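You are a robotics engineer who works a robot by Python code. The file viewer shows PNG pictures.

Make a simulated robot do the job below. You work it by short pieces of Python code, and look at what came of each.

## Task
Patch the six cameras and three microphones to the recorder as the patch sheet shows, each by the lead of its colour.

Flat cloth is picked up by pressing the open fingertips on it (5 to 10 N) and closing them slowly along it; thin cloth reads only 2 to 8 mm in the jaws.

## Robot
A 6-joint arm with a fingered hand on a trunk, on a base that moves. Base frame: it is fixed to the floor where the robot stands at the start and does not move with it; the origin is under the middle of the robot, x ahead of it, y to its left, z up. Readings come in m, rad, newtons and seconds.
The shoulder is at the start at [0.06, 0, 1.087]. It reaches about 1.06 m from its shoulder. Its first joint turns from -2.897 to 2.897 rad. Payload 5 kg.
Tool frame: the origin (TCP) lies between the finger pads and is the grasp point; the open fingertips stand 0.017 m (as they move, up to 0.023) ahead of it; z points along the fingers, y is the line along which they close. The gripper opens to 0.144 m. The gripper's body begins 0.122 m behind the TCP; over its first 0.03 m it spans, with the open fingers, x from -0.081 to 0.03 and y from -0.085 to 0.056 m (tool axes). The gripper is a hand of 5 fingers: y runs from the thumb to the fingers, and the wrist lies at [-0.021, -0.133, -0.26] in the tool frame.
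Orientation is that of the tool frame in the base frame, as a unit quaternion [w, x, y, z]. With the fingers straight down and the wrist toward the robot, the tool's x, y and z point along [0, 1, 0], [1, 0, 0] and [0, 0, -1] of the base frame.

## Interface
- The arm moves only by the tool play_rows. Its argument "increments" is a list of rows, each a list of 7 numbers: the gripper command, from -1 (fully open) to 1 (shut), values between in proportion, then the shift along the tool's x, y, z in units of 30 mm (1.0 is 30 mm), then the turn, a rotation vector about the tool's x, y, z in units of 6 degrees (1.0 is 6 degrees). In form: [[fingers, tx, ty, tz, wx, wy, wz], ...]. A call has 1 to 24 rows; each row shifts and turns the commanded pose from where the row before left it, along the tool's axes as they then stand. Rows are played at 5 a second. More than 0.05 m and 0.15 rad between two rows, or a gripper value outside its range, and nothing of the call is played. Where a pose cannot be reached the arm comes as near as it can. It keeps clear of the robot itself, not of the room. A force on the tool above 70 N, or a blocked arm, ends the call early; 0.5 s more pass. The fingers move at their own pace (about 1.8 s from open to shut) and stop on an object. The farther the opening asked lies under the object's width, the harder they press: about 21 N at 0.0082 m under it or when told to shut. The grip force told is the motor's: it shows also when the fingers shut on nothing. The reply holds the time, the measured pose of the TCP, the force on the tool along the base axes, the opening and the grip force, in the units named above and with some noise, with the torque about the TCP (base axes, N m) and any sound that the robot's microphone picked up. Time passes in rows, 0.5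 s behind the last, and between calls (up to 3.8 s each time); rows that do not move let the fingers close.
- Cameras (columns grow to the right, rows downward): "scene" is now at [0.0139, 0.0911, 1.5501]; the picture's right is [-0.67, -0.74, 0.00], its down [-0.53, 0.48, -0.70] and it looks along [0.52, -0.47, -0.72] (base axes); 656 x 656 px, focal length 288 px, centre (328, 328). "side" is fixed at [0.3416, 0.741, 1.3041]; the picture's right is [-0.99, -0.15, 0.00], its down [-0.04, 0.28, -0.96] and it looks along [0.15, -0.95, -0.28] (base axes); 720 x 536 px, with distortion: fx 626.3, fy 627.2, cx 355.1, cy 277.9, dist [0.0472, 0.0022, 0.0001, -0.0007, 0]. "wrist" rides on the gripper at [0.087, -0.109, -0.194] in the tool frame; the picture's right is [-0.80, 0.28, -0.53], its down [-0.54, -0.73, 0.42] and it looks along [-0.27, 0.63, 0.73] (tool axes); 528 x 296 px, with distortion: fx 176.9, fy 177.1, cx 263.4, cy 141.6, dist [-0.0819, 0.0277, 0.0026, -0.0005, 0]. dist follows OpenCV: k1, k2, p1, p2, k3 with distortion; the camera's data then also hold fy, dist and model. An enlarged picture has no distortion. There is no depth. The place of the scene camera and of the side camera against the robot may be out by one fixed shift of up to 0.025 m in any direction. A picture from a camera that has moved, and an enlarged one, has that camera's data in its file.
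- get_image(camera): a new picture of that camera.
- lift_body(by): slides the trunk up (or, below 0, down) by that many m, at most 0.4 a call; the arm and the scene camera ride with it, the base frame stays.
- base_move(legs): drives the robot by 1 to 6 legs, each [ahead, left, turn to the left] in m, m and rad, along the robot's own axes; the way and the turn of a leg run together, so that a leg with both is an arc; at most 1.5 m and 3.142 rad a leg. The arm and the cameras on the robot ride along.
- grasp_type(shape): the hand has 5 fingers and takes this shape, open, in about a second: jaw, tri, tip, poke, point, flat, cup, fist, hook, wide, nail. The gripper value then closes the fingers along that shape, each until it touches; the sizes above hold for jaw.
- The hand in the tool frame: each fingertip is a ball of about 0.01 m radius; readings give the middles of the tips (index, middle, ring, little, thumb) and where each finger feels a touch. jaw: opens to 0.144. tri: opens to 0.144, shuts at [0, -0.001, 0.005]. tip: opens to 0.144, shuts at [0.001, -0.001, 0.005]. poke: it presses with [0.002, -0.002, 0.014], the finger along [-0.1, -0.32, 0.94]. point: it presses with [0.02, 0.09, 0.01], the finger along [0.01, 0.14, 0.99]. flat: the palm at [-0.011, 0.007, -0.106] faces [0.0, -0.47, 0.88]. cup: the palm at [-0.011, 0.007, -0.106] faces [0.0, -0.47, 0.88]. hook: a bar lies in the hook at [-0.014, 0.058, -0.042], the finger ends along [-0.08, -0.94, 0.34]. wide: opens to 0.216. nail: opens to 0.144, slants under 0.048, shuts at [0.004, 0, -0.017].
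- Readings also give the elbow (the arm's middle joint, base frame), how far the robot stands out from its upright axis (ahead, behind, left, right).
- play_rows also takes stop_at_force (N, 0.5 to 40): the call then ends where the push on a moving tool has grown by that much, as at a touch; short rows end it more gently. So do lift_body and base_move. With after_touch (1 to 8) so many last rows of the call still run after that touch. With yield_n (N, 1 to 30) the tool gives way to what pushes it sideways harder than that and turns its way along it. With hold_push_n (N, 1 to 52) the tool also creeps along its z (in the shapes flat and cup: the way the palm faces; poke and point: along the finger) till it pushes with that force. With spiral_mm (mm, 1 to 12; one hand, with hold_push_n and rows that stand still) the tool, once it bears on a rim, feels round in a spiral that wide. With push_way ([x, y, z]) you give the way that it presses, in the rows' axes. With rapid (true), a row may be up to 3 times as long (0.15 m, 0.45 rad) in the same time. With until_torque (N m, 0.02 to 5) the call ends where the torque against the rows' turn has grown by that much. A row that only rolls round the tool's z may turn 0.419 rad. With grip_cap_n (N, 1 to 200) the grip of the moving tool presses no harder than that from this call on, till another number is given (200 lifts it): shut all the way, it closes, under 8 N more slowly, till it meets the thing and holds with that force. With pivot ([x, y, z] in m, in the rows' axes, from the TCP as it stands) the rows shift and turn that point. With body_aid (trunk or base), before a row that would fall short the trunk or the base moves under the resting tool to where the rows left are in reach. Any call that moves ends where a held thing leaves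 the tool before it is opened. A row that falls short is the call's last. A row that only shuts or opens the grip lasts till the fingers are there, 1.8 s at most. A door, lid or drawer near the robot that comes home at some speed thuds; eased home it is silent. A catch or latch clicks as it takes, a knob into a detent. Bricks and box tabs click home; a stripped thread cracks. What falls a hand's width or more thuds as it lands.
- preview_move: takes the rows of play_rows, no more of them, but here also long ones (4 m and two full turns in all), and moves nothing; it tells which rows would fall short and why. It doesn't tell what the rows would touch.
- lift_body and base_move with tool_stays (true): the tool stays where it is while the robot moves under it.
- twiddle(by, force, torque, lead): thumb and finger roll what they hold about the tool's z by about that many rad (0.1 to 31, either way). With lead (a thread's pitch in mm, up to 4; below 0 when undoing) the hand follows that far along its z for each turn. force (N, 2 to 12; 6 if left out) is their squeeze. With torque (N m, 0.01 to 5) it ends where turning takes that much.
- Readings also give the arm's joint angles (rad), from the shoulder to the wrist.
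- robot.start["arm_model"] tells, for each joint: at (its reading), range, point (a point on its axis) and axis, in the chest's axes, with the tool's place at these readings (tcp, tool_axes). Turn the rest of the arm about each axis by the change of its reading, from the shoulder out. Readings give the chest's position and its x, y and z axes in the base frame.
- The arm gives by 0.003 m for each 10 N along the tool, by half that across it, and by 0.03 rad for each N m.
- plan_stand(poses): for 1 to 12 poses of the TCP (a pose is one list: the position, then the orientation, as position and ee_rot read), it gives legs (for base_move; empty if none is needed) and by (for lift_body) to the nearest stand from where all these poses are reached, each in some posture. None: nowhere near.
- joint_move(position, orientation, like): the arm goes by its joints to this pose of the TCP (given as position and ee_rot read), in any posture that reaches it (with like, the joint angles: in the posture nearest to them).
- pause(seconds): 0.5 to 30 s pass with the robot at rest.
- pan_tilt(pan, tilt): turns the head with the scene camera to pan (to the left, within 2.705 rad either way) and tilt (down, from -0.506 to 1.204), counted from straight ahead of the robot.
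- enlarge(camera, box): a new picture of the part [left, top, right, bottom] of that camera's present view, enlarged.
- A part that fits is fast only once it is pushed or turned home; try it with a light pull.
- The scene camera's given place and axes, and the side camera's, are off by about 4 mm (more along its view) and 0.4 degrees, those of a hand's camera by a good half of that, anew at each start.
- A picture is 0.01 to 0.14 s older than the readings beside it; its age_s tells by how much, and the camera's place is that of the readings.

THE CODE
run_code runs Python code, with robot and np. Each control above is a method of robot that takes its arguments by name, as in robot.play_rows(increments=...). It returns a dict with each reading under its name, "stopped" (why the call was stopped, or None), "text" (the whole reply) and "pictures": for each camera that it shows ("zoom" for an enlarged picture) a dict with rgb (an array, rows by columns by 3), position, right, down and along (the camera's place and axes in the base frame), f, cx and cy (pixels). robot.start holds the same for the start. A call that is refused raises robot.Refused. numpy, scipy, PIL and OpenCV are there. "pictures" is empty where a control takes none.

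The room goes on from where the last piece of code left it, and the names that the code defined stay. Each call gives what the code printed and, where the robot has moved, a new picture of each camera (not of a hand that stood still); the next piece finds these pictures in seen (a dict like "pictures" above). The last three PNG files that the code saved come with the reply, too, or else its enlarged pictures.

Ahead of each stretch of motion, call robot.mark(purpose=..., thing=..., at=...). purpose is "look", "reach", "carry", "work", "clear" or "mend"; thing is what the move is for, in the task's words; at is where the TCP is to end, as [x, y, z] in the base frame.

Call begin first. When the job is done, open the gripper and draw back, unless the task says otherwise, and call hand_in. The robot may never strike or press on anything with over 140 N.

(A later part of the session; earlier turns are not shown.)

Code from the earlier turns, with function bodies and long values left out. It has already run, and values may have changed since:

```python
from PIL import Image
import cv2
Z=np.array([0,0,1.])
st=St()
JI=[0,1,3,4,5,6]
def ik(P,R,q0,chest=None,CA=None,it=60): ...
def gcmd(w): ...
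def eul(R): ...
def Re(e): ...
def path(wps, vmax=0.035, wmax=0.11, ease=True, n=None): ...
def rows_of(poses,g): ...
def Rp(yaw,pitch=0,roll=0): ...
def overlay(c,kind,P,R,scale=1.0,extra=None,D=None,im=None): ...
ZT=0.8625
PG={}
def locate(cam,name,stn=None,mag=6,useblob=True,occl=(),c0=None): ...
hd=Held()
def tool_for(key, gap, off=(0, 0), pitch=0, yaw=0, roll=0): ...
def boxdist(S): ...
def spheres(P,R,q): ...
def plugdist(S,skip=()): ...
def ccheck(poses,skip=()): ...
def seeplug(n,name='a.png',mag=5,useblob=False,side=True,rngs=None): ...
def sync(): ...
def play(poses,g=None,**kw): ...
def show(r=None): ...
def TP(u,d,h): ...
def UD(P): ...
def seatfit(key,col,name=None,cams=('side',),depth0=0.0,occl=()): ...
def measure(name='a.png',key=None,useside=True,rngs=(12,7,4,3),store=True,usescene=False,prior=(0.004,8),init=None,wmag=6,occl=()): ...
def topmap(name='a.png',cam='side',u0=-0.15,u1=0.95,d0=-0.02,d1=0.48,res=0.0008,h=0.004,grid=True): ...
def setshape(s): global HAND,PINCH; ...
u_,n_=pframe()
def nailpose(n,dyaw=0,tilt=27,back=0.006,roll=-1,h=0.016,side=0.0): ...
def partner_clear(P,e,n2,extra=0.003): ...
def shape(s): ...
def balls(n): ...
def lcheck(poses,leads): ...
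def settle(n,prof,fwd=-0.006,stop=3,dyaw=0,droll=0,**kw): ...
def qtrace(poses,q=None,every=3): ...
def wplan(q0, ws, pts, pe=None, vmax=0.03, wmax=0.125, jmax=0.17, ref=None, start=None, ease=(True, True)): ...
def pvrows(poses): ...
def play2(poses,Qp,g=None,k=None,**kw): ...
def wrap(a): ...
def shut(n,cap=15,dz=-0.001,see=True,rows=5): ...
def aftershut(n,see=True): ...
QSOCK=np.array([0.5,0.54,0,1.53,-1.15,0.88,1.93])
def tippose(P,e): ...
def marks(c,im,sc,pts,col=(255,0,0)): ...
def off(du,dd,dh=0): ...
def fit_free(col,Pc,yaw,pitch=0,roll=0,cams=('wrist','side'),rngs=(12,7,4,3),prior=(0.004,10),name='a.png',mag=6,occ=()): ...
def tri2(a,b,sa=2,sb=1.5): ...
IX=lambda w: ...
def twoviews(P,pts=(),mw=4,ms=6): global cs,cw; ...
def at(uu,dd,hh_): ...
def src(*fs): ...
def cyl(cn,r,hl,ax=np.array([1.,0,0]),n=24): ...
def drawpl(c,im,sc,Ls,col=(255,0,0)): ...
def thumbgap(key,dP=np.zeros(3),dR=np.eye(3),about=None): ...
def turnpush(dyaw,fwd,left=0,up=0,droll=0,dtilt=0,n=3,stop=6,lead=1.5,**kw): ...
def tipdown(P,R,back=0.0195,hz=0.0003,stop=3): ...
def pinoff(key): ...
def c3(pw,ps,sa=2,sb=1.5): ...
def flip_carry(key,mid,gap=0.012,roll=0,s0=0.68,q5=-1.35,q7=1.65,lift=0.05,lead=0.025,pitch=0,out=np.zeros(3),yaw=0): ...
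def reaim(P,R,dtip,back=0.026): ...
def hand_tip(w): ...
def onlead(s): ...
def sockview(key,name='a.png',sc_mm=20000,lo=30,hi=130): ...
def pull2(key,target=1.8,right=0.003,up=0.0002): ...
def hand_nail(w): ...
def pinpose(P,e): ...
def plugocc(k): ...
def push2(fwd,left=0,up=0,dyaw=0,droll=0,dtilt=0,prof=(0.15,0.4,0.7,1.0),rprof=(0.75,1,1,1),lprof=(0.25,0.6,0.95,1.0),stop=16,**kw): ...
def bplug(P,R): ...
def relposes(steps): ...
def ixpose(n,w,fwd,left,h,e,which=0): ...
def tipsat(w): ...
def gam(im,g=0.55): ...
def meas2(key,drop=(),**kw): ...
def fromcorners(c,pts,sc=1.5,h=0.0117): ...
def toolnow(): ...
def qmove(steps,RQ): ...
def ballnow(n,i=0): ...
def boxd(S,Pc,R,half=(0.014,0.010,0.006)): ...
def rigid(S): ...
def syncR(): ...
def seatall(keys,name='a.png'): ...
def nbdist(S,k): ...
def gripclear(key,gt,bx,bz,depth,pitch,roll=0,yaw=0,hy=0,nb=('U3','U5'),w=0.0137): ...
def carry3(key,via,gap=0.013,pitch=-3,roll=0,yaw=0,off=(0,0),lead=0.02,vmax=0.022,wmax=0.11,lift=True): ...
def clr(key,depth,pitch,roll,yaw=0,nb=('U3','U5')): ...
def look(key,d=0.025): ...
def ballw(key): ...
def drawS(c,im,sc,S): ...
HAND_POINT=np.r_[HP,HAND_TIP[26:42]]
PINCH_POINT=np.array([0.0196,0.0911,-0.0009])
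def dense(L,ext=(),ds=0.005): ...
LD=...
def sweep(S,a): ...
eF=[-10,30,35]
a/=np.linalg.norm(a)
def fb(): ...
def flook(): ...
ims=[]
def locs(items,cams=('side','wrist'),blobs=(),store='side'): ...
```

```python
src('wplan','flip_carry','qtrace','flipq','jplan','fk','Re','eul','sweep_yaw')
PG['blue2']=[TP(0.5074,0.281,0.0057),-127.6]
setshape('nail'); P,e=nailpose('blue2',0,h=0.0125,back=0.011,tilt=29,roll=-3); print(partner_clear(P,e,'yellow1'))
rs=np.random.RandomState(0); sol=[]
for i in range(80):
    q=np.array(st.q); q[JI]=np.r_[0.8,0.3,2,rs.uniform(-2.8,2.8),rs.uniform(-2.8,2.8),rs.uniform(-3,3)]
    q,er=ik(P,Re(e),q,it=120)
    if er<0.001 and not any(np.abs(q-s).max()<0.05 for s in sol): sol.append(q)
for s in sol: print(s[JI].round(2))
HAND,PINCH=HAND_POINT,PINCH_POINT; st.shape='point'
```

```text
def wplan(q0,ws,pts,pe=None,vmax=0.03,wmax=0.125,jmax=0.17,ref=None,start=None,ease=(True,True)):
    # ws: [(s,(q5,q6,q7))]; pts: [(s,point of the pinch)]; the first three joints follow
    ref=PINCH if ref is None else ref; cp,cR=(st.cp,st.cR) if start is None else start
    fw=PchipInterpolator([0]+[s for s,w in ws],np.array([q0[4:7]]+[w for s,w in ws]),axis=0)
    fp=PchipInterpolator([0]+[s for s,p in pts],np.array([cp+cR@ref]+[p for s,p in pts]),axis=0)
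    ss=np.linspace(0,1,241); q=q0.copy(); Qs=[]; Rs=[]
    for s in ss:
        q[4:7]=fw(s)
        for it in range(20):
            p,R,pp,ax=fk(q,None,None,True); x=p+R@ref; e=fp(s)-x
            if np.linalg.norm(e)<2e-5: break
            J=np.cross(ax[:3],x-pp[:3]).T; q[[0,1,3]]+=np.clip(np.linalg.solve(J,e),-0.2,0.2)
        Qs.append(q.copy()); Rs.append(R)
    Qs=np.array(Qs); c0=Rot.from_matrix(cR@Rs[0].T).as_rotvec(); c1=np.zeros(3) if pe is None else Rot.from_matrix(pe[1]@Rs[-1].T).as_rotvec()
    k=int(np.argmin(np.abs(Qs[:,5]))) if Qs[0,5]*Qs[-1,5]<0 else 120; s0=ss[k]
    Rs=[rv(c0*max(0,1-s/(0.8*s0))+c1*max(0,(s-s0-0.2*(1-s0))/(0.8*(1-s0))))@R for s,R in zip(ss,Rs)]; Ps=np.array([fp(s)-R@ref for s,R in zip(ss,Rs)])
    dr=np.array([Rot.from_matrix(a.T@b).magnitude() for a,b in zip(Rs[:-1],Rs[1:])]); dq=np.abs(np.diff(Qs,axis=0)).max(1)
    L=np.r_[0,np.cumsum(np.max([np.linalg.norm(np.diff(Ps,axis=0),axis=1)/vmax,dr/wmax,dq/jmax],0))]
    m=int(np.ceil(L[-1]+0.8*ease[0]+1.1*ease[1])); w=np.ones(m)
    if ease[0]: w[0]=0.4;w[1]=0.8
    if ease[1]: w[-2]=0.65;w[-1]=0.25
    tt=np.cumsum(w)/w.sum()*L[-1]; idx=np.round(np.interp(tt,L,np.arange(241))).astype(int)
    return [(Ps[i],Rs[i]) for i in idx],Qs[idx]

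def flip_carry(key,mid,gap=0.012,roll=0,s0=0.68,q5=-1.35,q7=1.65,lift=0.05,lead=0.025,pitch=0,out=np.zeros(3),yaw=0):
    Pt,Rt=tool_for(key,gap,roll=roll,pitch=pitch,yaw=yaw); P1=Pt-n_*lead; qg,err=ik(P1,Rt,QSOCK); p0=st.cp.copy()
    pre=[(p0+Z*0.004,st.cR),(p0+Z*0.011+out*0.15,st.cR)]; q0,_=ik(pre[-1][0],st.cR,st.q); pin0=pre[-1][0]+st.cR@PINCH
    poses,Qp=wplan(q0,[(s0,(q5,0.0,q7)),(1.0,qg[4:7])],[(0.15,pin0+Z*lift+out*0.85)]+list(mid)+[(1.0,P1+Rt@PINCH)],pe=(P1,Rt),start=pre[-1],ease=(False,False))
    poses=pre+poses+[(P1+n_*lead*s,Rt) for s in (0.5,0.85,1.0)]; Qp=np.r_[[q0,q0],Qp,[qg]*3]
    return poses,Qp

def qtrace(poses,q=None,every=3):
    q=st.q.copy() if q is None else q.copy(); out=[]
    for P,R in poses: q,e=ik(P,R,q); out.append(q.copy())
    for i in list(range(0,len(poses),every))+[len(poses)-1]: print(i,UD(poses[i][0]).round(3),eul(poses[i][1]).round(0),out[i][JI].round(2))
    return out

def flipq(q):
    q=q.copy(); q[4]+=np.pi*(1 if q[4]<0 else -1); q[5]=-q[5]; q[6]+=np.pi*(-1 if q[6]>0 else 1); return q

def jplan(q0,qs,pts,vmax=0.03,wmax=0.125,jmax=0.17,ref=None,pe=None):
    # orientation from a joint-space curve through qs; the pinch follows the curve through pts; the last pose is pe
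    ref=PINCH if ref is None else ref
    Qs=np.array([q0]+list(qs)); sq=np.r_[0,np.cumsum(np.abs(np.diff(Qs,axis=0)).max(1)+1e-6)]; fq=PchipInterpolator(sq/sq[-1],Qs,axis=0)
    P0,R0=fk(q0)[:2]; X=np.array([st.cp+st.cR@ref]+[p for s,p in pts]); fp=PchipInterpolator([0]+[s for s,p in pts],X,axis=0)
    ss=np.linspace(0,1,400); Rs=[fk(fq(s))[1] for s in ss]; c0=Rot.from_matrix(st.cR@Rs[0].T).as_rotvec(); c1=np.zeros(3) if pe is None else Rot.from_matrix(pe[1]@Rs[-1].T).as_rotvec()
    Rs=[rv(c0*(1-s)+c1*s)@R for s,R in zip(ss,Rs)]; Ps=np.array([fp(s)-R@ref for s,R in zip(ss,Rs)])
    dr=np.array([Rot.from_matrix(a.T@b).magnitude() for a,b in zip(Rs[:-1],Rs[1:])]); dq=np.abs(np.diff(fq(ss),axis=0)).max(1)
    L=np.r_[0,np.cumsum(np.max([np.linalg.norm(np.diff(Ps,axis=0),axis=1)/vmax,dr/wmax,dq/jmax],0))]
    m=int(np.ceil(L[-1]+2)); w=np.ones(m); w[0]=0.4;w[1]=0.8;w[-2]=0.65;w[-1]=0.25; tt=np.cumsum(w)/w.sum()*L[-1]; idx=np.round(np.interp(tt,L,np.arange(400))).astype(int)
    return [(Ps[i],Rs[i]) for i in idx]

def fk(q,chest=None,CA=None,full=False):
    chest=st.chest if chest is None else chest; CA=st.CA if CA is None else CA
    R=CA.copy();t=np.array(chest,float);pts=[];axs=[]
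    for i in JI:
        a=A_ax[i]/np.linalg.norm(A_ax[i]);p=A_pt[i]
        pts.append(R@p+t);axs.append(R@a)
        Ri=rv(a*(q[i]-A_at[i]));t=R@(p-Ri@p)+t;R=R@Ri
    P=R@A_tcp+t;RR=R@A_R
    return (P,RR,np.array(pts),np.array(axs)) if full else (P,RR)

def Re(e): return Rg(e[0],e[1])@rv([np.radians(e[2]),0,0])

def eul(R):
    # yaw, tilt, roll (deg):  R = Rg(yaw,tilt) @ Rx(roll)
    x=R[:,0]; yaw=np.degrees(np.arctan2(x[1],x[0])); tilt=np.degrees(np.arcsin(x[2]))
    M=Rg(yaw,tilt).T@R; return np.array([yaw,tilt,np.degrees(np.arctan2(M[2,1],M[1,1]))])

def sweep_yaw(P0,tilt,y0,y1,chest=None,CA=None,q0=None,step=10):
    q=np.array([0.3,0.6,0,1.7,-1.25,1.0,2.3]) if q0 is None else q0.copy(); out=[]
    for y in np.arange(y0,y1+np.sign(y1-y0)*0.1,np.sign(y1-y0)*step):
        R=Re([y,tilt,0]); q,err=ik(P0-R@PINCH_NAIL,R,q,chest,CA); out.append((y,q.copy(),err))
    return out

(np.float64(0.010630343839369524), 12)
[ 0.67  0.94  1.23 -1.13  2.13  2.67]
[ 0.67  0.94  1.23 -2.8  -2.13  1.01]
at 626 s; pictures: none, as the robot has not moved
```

```python
pre=relposes([(-4,0.3,0),(-9,1,0),(-13,2.5,1)]); p0=st.cp.copy(); st.cp=pre[-1][0]; T0=st.cp+st.cR@PINCH
poses=pre+path([pinpose(T0-a*0.04,eF),pinpose(T0-a*0.095,eF),pinpose(TP(0.345,0.135,0.185),[-8,28,33]),pinpose(TP(0.36,0.175,0.20),[-5,26,31])],vmax=0.022); st.cp=p0
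m=ccheck(poses[2:],skip=('L6',)); lcheck(poses,[LD[k][0] for k in ('blue','orange','purple','white')]); assert m[2]<0.001
robot.mark(purpose='clear',thing='orange plug in input F',at=list(poses[-1][0]))
r=play(poses,-1); show(); shape('nail'); sync(); show()
seatall(['U5','U4','L6','U6','U7','L7'],'c.png')
twoviews(TP(0.36,0.16,0.06),[],mw=2,ms=3)
```

```text
rows 14, box 31 mm (row 0, ball 0), plugs 20 mm (row 0, ball 9), table 56, joint step 0.07, ik err 0.0001, q [ 0.74 -0.14  0.    2.04 -0.01  0.96  0.56]
leads [[16, -9, -2, 26], [15, -9, 0, 24], [15, -11, 1, 20], [22, -9, 1, 17], [36, -8, -1, 15], [53, 6, 12, 15], [71, 21, 18, 15], [89, 37, 22, 15], [104, 42, 31, 25], [118, 44, 43, 41], [126, 49, 58, 59], [132, 56, 74, 78], [138, 64, 90, 95], [144, 72, 106, 112], [149, 78, 116, 123], [151, 80, 120, 127]]
t 629.9 p [ 0.4958 -0.2574  1.0931] eul [-5.5 26.  31.3] | off cmd (in,right,up) -0.8 0.1 0.5 | F back 0.5 right -0.2 up -0.2 | open 0.0 grip 0.0
  tips [0.0201, 0.0892, -0.0004] [0.0246, 0.0435, -0.0382] touch None q [ 0.744 -0.138  2.042 -0.002  0.963  0.553]
t 630.8 p [ 0.4959 -0.2573  1.0931] eul [-5.5 26.  31.3] | off cmd (in,right,up) -0.0 0.2 0.5 | F back 0.1 right 0.8 up -0.3 | open 0.1361 grip 0.0
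  tips [0.0006, 0.0792, 0.006] [0.0026, -0.076, 0.0056] touch None q [ 0.745 -0.138  2.042  0.     0.963  0.553]
U5 orange gap to panel 0.0 mm, right 0.0 up 0.2, yaw 0.0 pitch 0.2 roll -1.2 [90]
U4 blue gap to panel 0.5 mm, right 0.0 up 0.1, yaw -1.0 pitch 0.7 roll 1.9 [94]
L6 orange gap to panel 0.7 mm, right 0.0 up 0.3, yaw 2.2 pitch 1.4 roll 0.5 [85]
U6 purple gap to panel -0.0 mm, right 0.0 up 0.0, yaw -0.7 pitch 1.4 roll 0.7 [85]
U7 white gap to panel -1.1 mm, right 0.0 up 0.2, yaw 0.2 pitch 0.4 roll -0.0 [74]
L7 pink gap to panel -1.4 mm, right 0.0 up 0.2, yaw 0.5 pitch 0.7 roll -0.0 [43]
at 631 s; pictures: scene, wrist, side, c.png, a.png, b.png
```

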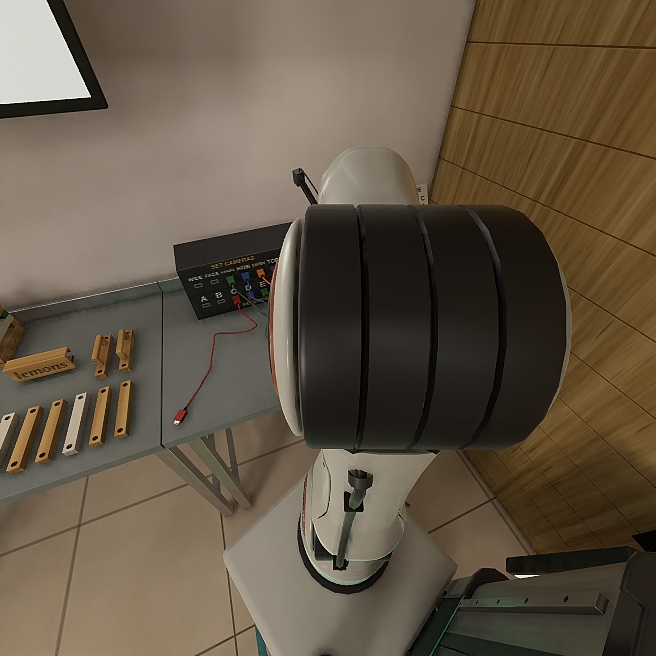

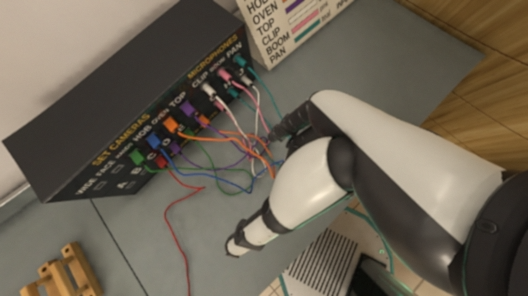

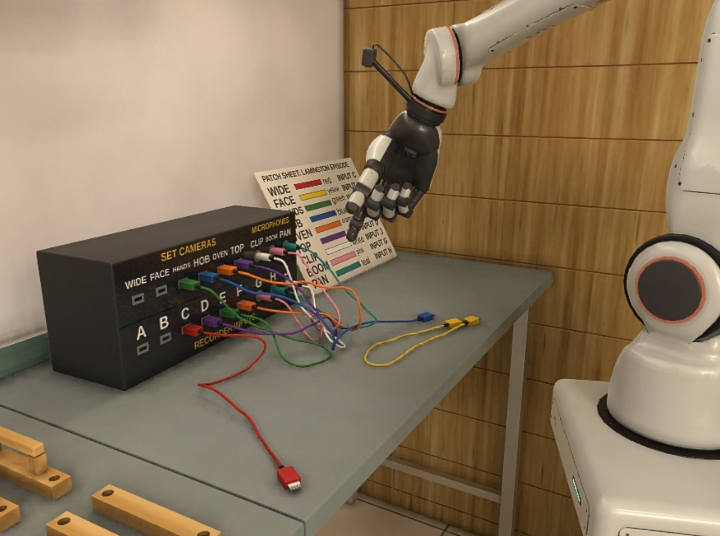

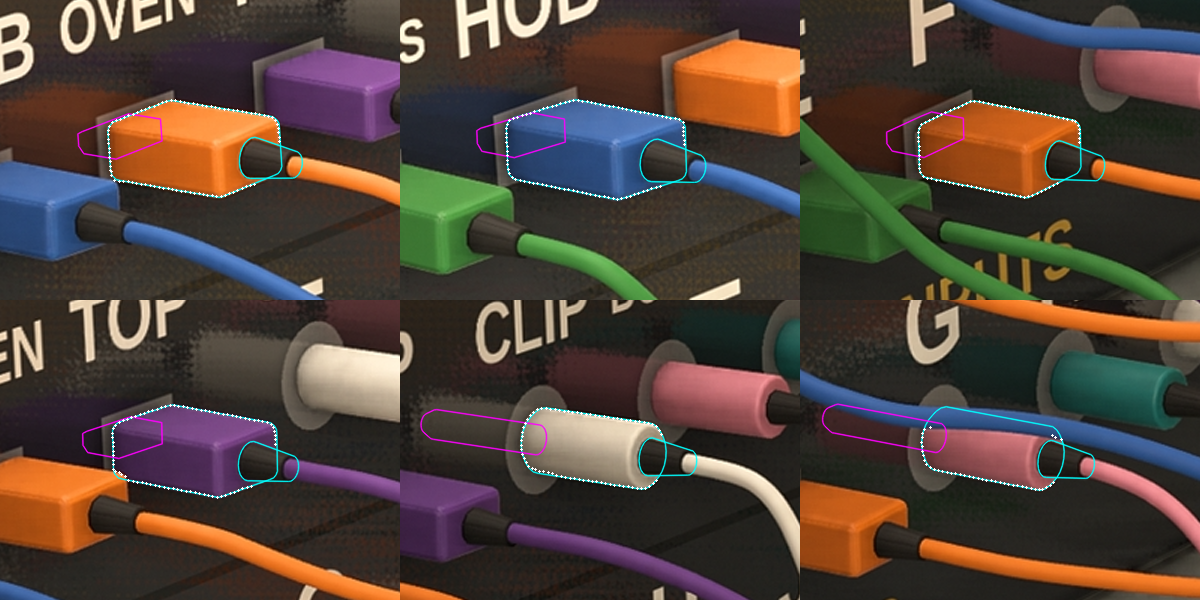

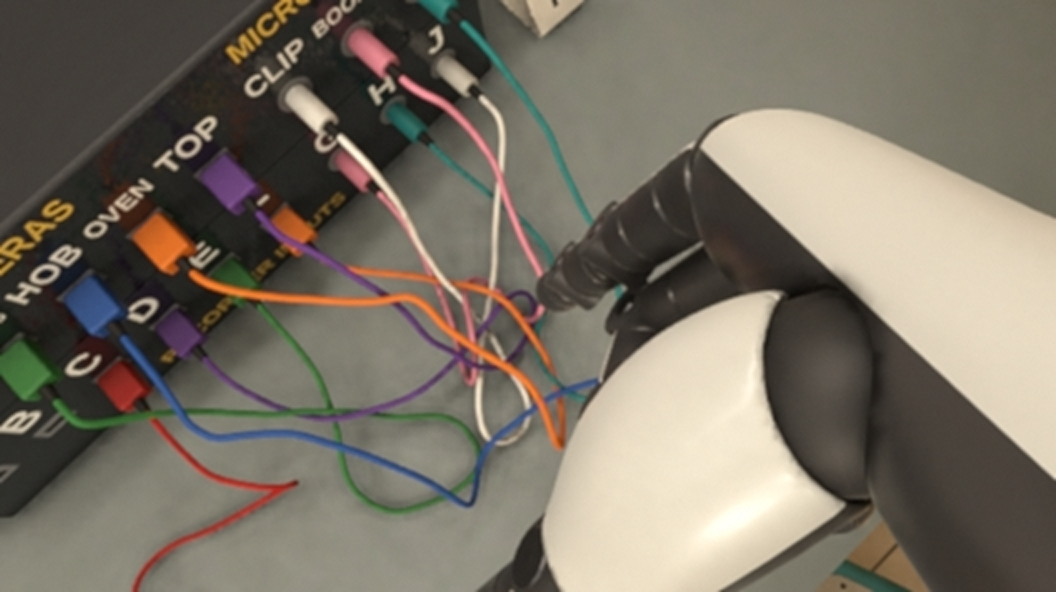

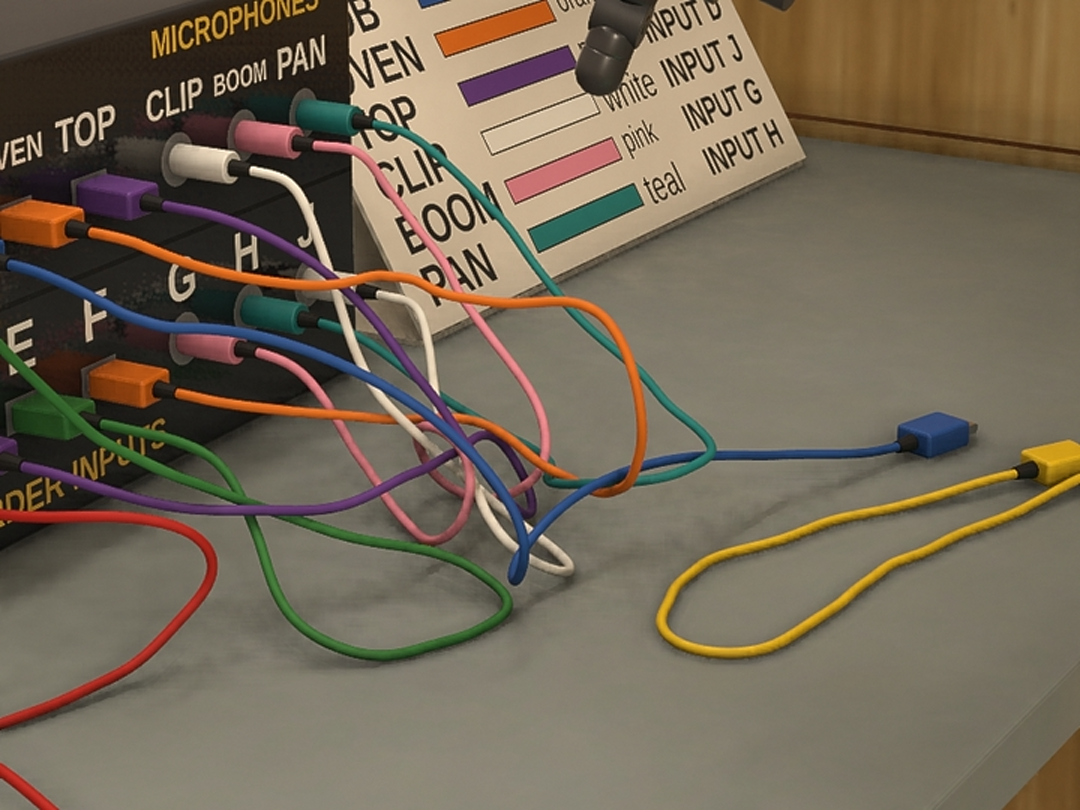

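```python
n='blue2'; P,e=nailpose(n,-3,h=0.0195,back=0.011,tilt=28,roll=-3); Rh=Re(e)
qs=np.array([0.67,0.94,0,1.23,-2.8,-2.13,1.01])
for dz in (-0.007,0,0.04): q,er=ik(P+Z*dz,Rh,qs); print(q[JI].round(2),er)
qg=q; P1=P+Z*0.04
def showplan(poses,Qp,every=3):
    for i in list(range(0,len(poses),every))+[len(poses)-1]:
        S=spheres(poses[i][0],poses[i][1],Qp[min(i,len(Qp)-1)]); U=np.array([UD(s[:3]) for s in S]); m=(U[:,0]>0.49)&(U[:,2]-S[:,3]<0.27)
        print(i,UD(poses[i][0]+poses[i][1]@PINCH).round(3),eul(poses[i][1]).round(0),Qp[min(i,len(Qp)-1)][JI].round(2),'box %.0f plugs %.0f table %.0f sheet %.0f'%(boxdist(S).min()*1000,plugdist(S).min()*1000,((S[:,2]-S[:,3]).min()-ZT)*1000,((U[m,1]-S[m,3]).min()-0.03)*1000 if m.any() else 999))
poses,Qp=wplan(st.q,[(0.36,(-0.95,0.0,0.85)),(1.0,qg[4:7])],[(0.36,TP(0.385,0.215,0.20)),(0.78,TP(0.475,0.275,0.125)),(1.0,P1+Rh@PINCH)],pe=(P1,Rh),ease=(True,False))
showplan(poses,Qp); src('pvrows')
```

```text
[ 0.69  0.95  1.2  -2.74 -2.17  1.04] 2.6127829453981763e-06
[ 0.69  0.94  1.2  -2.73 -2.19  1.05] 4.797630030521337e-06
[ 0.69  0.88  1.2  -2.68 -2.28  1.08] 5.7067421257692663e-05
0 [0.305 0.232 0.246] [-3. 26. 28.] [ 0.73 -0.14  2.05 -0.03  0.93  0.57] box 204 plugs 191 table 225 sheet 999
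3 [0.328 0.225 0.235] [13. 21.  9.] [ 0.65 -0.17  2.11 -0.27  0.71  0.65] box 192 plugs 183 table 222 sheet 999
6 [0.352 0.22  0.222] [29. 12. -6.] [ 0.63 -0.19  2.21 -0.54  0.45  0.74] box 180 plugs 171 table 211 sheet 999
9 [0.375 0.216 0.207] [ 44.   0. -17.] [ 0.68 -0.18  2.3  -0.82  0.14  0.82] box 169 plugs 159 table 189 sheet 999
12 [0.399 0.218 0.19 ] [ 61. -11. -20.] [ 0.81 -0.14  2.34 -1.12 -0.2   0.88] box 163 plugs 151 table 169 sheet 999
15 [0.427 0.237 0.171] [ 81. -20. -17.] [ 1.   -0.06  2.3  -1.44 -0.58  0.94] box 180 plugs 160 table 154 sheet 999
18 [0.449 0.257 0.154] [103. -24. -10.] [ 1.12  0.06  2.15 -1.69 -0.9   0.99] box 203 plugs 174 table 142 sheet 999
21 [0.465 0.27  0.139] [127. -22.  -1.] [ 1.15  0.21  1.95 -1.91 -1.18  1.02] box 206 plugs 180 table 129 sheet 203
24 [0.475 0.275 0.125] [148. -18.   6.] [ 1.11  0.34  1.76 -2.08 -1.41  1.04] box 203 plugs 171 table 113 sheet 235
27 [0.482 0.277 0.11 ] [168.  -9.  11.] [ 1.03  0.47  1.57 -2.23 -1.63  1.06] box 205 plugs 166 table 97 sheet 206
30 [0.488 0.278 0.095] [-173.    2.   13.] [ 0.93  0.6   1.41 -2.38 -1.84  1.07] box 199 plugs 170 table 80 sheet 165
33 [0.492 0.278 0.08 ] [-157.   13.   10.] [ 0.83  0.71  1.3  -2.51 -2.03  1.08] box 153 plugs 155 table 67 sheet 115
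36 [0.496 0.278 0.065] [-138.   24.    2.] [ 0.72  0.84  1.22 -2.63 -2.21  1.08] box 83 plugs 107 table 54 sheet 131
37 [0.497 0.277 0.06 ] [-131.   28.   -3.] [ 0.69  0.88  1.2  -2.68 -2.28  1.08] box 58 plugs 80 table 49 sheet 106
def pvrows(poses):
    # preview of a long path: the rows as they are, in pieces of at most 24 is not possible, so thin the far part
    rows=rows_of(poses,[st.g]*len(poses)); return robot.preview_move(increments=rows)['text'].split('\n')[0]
at 631 s; pictures: none, as the robot has not moved
```

```python
poses,Qp=wplan(st.q,[(0.36,(-0.95,0.0,0.85)),(1.0,qg[4:7])],[(0.36,TP(0.385,0.215,0.20)),(0.78,TP(0.478,0.275,0.115)),(1.0,P1+Rh@PINCH)],pe=(P1,Rh),ease=(True,False),wmax=0.135,jmax=0.18)
poses+=[(P+Z*dz,Rh) for dz in (0.028,0.016,0.007,0.002,0)]; Qp=np.r_[Qp,[qg]*5]
print(len(poses),pvrows(poses[:24]))
robot.mark(purpose='reach',thing='blue lead, second plug',at=list(P))
r=play2(poses,Qp,gcmd(0.026)); seeplug('blue2')
```

```text
40 every row is in reach
after row 24 q [ 1.09  0.42  1.67 -2.13 -1.5   1.05] off plan 0.01 None
Traceback (most recent call last):
  File "code392", line 5, in <module>
    r=play2(poses,Qp,gcmd(0.026)); seeplug('blue2')
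  File "code147", line 4, in play2
    if dq<0.25 and not r['stopped'] and k<len(poses): r=play(poses[k:],g,**kw)
                                                        ~~~~^^^^^^^^^^^^^^^^^^
  File "code42", line 11, in play
    r=upd(robot.play_rows(increments=rows,**kw)); st.g=gs[i:i+24][-1]
          ~~~~~~~~~~~~~~~^^^^^^^^^^^^^^^^^^^^^^
Refused: row 6 steps farther than a row can; nothing moved
at 637 s; pictures: scene, wrist, side
```

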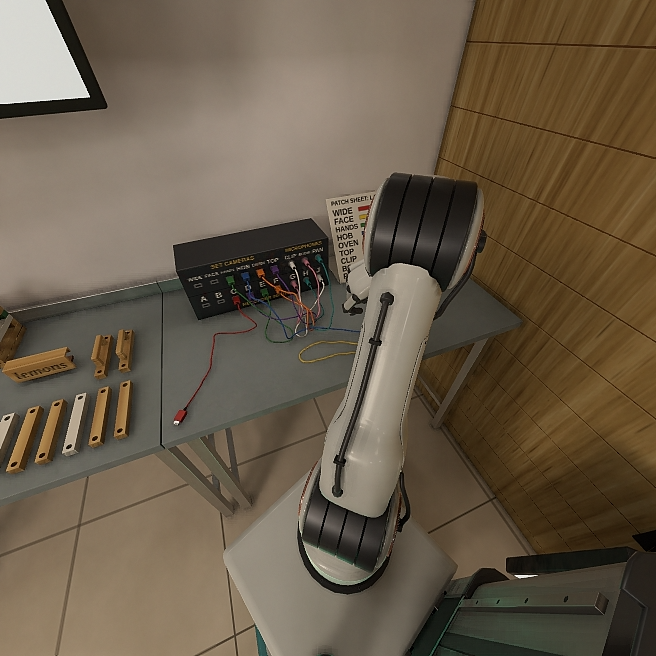

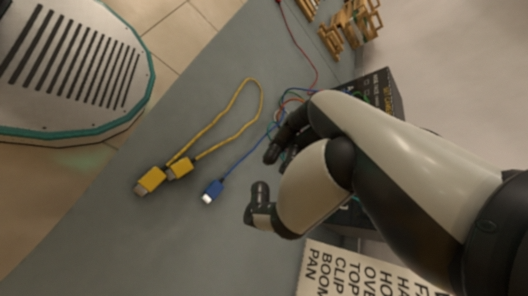

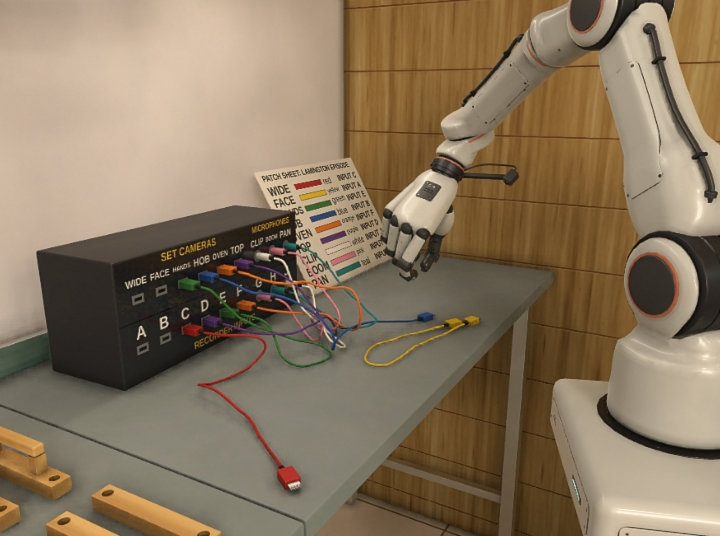

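```python
sync()
poses,Qp=wplan(st.q,[(1.0,qg[4:7])],[(0.5,TP(0.488,0.277,0.088)),(1.0,P1+Rh@PINCH)],pe=(P1,Rh),ease=(True,False),wmax=0.125,jmax=0.17)
poses+=[(P+Z*dz,Rh) for dz in (0.028,0.016,0.007,0.002,0)]; Qp=np.r_[Qp,[qg]*5]
print(len(poses),pvrows(poses[:24]),max(np.linalg.norm(r_[4:])*np.radians(6) for r_ in rows_of(poses,0))); showplan(poses,Qp,4)
r=play2(poses,Qp,gcmd(0.026)); seeplug('blue2')
```

```text
18 every row is in reach 0.12445347996098396
0 [0.481 0.275 0.108] [158. -13.   8.] [ 1.08  0.43  1.65 -2.15 -1.53  1.05] box 202 plugs 164 table 96 sheet 220
4 [0.486 0.277 0.095] [-179.   -2.   12.] [ 0.96  0.57  1.45 -2.33 -1.79  1.06] box 201 plugs 169 table 80 sheet 179
8 [0.491 0.277 0.078] [-155.   14.    9.] [ 0.82  0.72  1.29 -2.51 -2.04  1.07] box 147 plugs 153 table 65 sheet 112
12 [0.497 0.277 0.06 ] [-131.   28.   -3.] [ 0.69  0.88  1.2  -2.68 -2.28  1.08] box 58 plugs 80 table 49 sheet 106
16 [0.497 0.277 0.021] [-131.   28.   -3.] [ 0.69  0.88  1.2  -2.68 -2.28  1.08] box 47 plugs 46 table 11 sheet 106
17 [0.497 0.277 0.019] [-131.   28.   -3.] [ 0.69  0.88  1.2  -2.68 -2.28  1.08] box 47 plugs 44 table 9 sheet 106
after row 18 q [ 0.69  0.94  1.2  -2.73 -2.19  1.04] off plan 0.09 None
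t 642.0 p [ 0.3811 -0.4381  0.8634] eul [-130.3   28.    -3.3] | off cmd (in,right,up) -0.4 -0.2 0.6 | F back 0.9 right -0.4 up 0.7 | open 0.0273 grip 0.0
  tips [0.0038, 0.0239, -0.0164] [0.0035, -0.0235, -0.0182] touch None q [ 0.688  0.939  1.199 -2.73  -2.19   1.045]
blue2 moved [-1.1  0.8  0.3] yaw -128.4 pts 81 err 0.18
   index ball from plug middle (fwd,left,over table) [-11.5 -23.6  21.2]
   thumb ball from plug middle (fwd,left,over table) [-9.8 23.8 20.2]
at 642 s; pictures: scene, wrist, side, a.png
```

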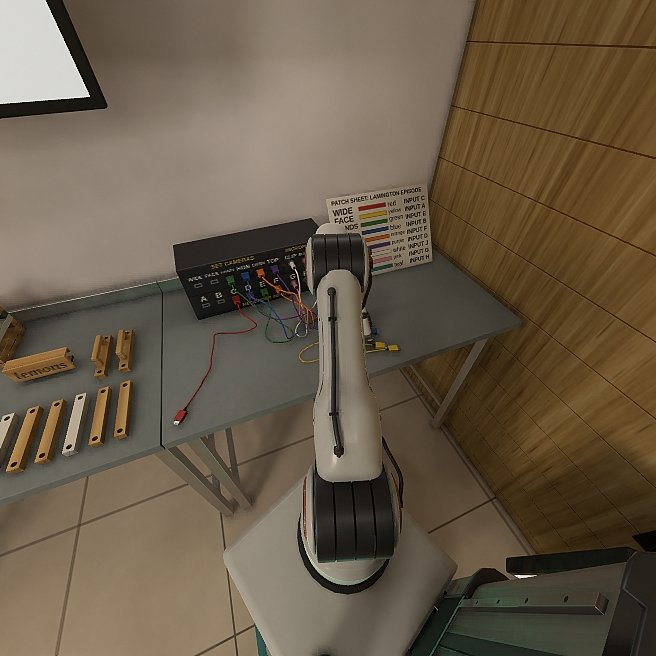

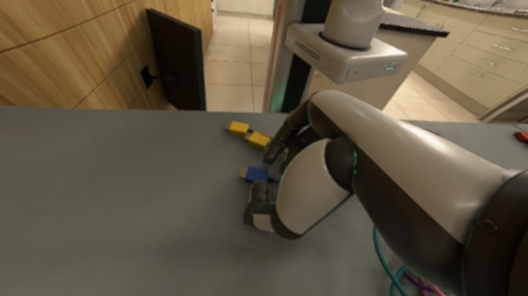

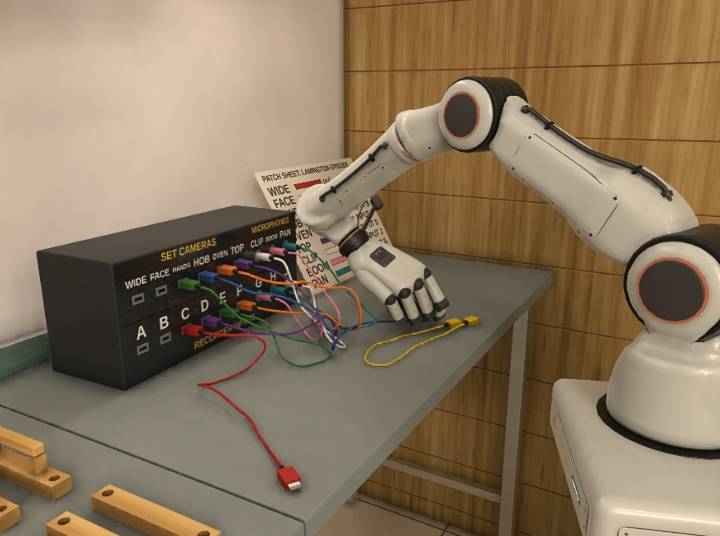

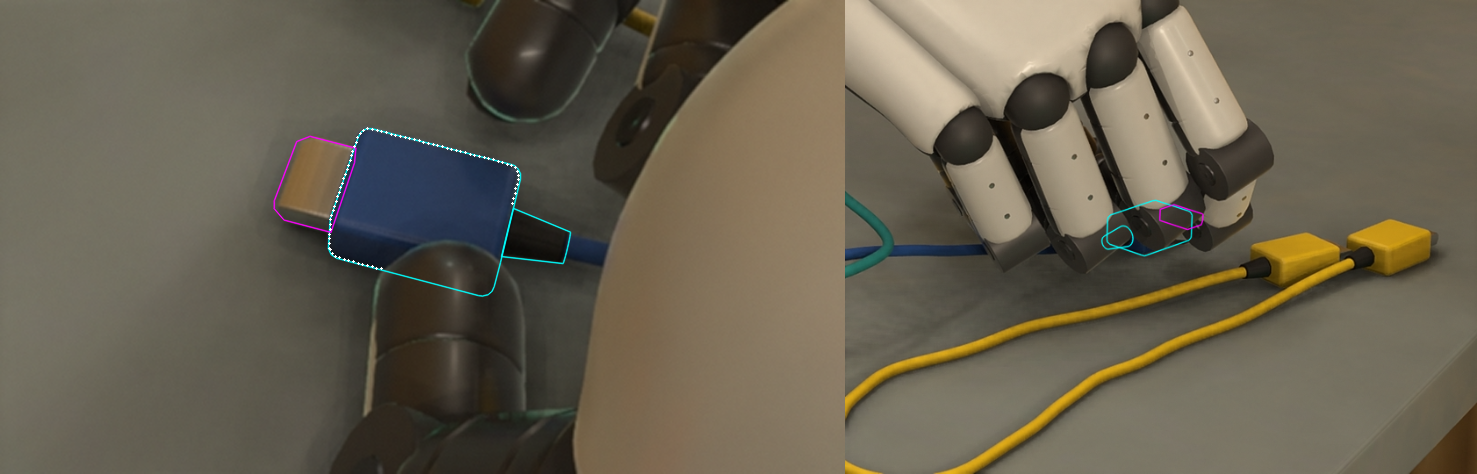

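```python
sync()
r=settle('blue2',[(None,0.017),(None,0.0145),(None,0.0128),(None,0.0118)],fwd=-0.0105)
if not r['stopped'] and abs(balls('blue2')[0][1]+balls('blue2')[1][1])<0.004:
    shut('blue2',cap=15,dz=0.0); print(np.round(np.array(balls('blue2'))*1000,1))
```

```text
STOPPED: stopped in row 4: the force on the tool changed by as much as was asked; the commanded pose now lies on the ro
t 643.5 p [ 0.3819 -0.4395  0.8565] eul [-130.5   27.9   -3.2] | off cmd (in,right,up) 1.1 0.6 0.8 | F back 0.4 right -0.2 up -0.3 | open 0.0273 grip 0.1
  tips [0.0038, 0.0239, -0.0164] [0.0035, -0.0235, -0.0182] touch [None, None, None, None, [-0.0041, -0.0273, -0.0089]] q [ 0.689  0.949  1.197 -2.738 -2.178  1.038]
balls [[-10.9, -22.1, 14.3], [-9.1, 25.3, 13.4]]
at 644 s; pictures: scene, wrist, side
```

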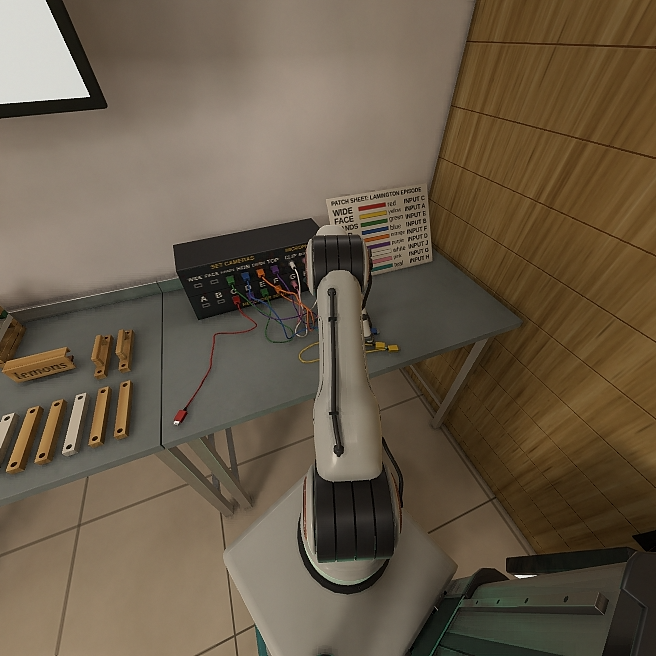

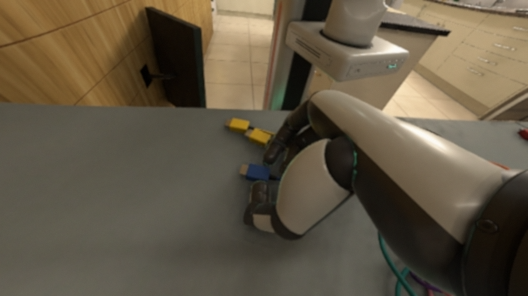

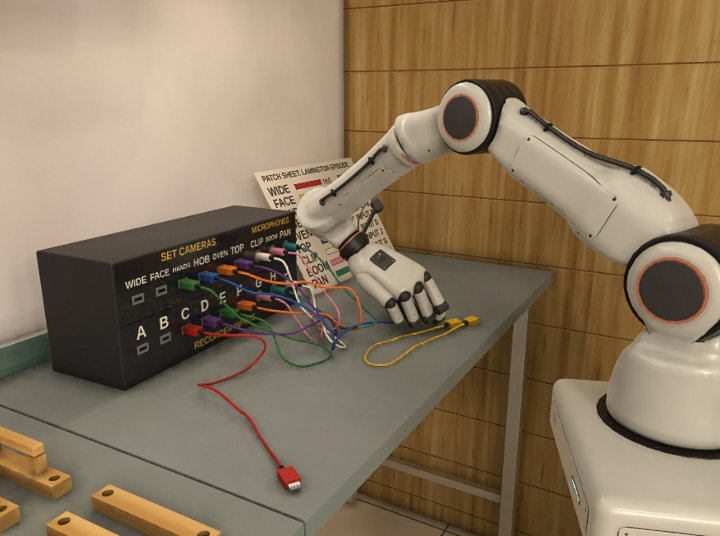

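```python
shut('blue2',cap=15,dz=-0.0006); print(np.round(np.array(balls('blue2'))*1000,1)); P,R=measure('b.png',useside=False,store=False)
```

```text
t 645.7 p [ 0.381  -0.4382  0.8565] eul [-130.5   27.9   -3.2] | off cmd (in,right,up) -0.1 -0.3 1.4 | F back 0.4 right 0.1 up 0.7 | open 0.0146 grip 6.9
  tips [0.0036, 0.0172, -0.0162] [0.0025, -0.0195, -0.0181] touch [[0.004, 0.0085, -0.0157], None, None, None, [0.0027, -0.011, -0.0153]] q [ 0.689  0.946  1.203 -2.74  -2.173  1.038]
blue2 moved [ 2.  -0.8  0. ] yaw -127.6 pts 71 err 0.15
   index ball from plug middle (fwd,left,over table) [-10.8 -18.3  13.7]
   thumb ball from plug middle (fwd,left,over table) [-9.8 18.5 13. ]
 finger 0 in plug frame: touch [-23.5  -9.7   7. ] ball [-24.8 -18.3   7.7]
 finger 4 in plug frame: touch [-23.    9.8   5. ] ball [-23.8  18.5   7. ]
plug in tool [21.1 -3.3  0.6]
[[-10.8 -18.3  13.7]
 [ -9.8  18.5  13. ]]
plug in tool [20.6 -2.5  2. ] ypr in grip [ 4.4 -0.6  2.7] pts [85] err mm 0.02 wrist shift [ 0. -0.  0.]
at 646 s; pictures: scene, wrist, side, a.png, b.png
```

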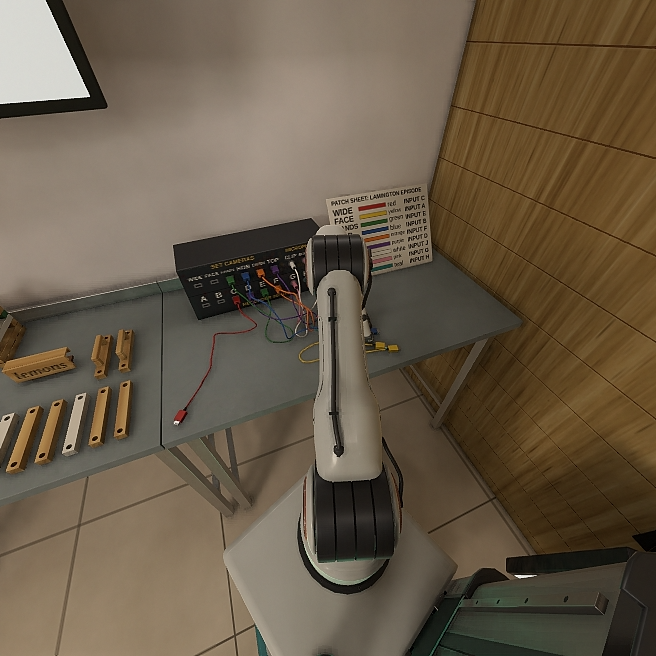

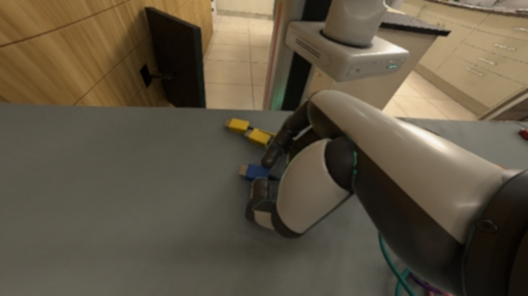

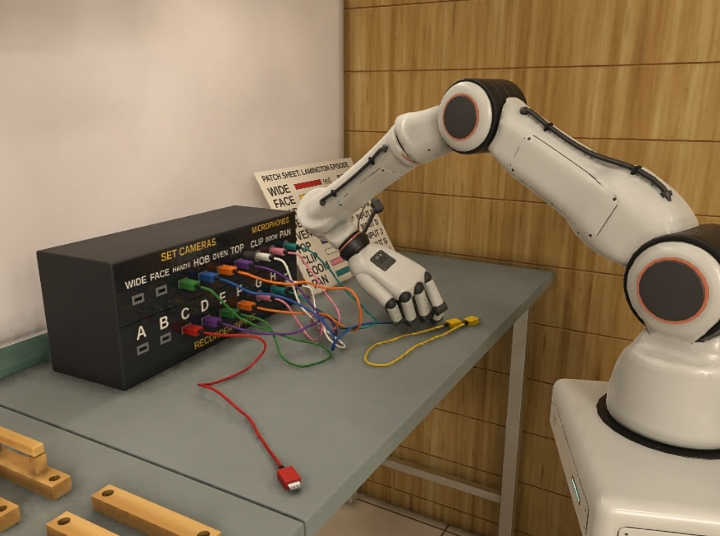

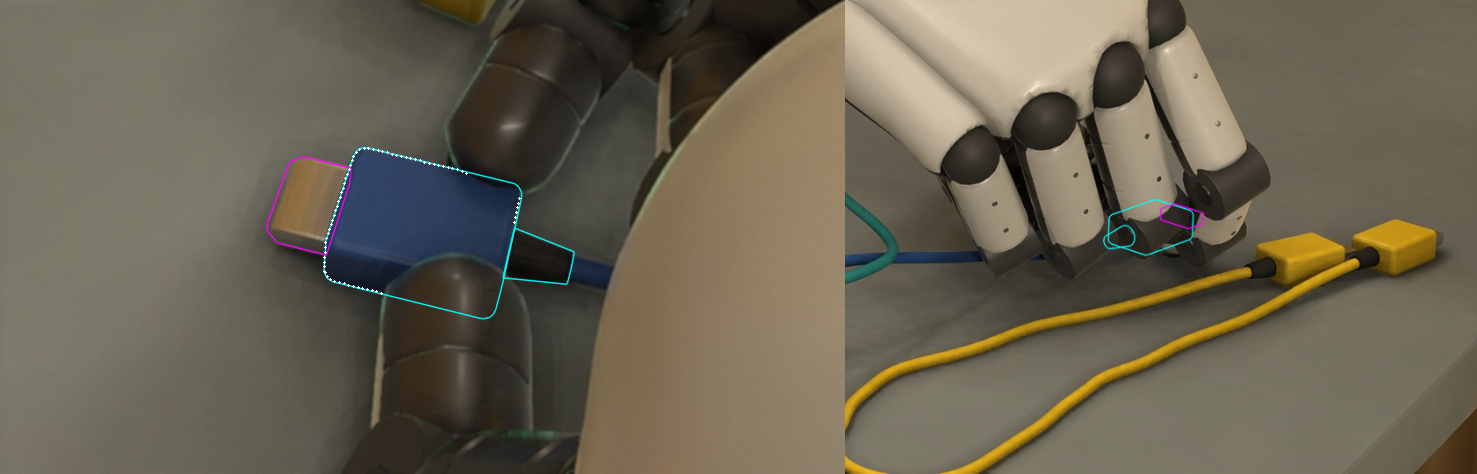

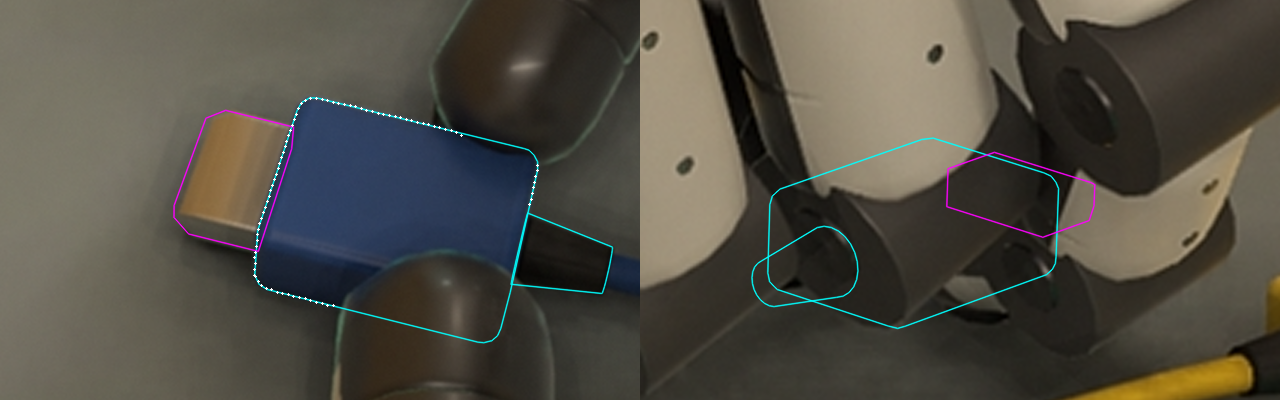

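```python
key='L2'; sync(); hd.p=np.array([0.021,-0.0026,0.0013]); 
Pt,Rt=tool_for(key,0.013,pitch=-3); print(eul(Rt),UD(Pt)); qB,er=ik(Pt-n_*0.03,Rt,QSOCK); print(qB[JI].round(2),er)
mid=[(0.30,TP(0.44,0.325,0.085)),(0.5,TP(0.31,0.305,0.105)),(0.68,TP(0.185,0.235,0.115)),(0.85,TP(0.098,0.14,0.098))]
poses,Qp=flip_carry(key,mid,gap=0.013,pitch=-3,s0=0.62,q5=-1.35,q7=1.65,lift=0.04,lead=0.03,out=TP(0,0.03,0)-TP(0,0,0))
showplan(poses,Qp); print(len(poses),max(np.linalg.norm(r_[4:])*np.radians(6) for r_ in rows_of(poses,0)),Qp[:,3].max())
```

```text
[-21.8341  24.868   -3.3857] [0.0896 0.0427 0.048 ]
[-0.12  0.65  1.58 -1.3   1.37  2.33] 9.996441859314514e-05
0 [0.497 0.278 0.016] [-131.   28.   -3.] [ 0.69  0.92  1.23 -2.74 -2.17  1.04] box 47 plugs 41 table 6 sheet 107
3 [0.499 0.289 0.033] [-145.   22.    4.] [ 0.77  0.84  1.27 -2.64 -2.07  1.05] box 89 plugs 102 table 21 sheet 53
6 [0.501 0.298 0.045] [-164.   12.    9.] [ 0.89  0.73  1.35 -2.5  -1.93  1.08] box 164 plugs 165 table 31 sheet 103
9 [0.5   0.305 0.056] [176.   2.   9.] [ 1.01  0.63  1.46 -2.34 -1.77  1.11] box 218 plugs 185 table 43 sheet 179
12 [0.496 0.308 0.066] [157.  -4.   6.] [ 1.11  0.54  1.6  -2.2  -1.61  1.14] box 227 plugs 190 table 54 sheet 201
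15 [0.481 0.313 0.074] [136.  -7.   0.] [ 1.19  0.43  1.78 -2.05 -1.44  1.19] box 233 plugs 197 table 64 sheet 208
18 [0.454 0.321 0.081] [113.  -5.  -6.] [ 1.24  0.29  2.01 -1.89 -1.23  1.24] box 251 plugs 214 table 70 sheet 228
21 [0.423 0.327 0.089] [ 93.  -1. -10.] [ 1.23  0.13  2.24 -1.73 -1.01  1.31] box 263 plugs 221 table 76 sheet 384
24 [0.365 0.32  0.098] [ 73.   4. -11.] [ 1.09 -0.09  2.48 -1.56 -0.71  1.4 ] box 252 plugs 212 table 85 sheet 999
27 [0.281 0.294 0.108] [ 57.  10. -10.] [ 0.74 -0.24  2.6  -1.39 -0.28  1.55] box 229 plugs 189 table 95 sheet 999
30 [0.203 0.249 0.115] [48. 13. -7.] [ 0.38 -0.18  2.51 -1.34  0.11  1.69] box 186 plugs 146 table 103 sheet 999
33 [0.134 0.189 0.11 ] [33. 14. -4.] [ 0.1   0.03  2.28 -1.32  0.51  1.87] box 134 plugs 94 table 99 sheet 999
36 [0.095 0.132 0.095] [12. 17. -4.] [-0.05  0.29  2.   -1.31  0.89  2.06] box 96 plugs 56 table 85 sheet 999
39 [0.086 0.096 0.078] [-8. 21. -4.] [-0.11  0.51  1.75 -1.3   1.19  2.23] box 83 plugs 46 table 67 sheet 999
42 [0.088 0.062 0.065] [-22.  25.  -3.] [-0.12  0.65  1.58 -1.3   1.37  2.33] box 51 plugs 24 table 54 sheet 999
44 [0.088 0.047 0.065] [-22.  25.  -3.] [-0.12  0.65  1.58 -1.3   1.37  2.33] box 36 plugs 13 table 54 sheet 999
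45 0.14745900237190782 2.5994889266242667
at 646 s; pictures: scene, wrist, side
```

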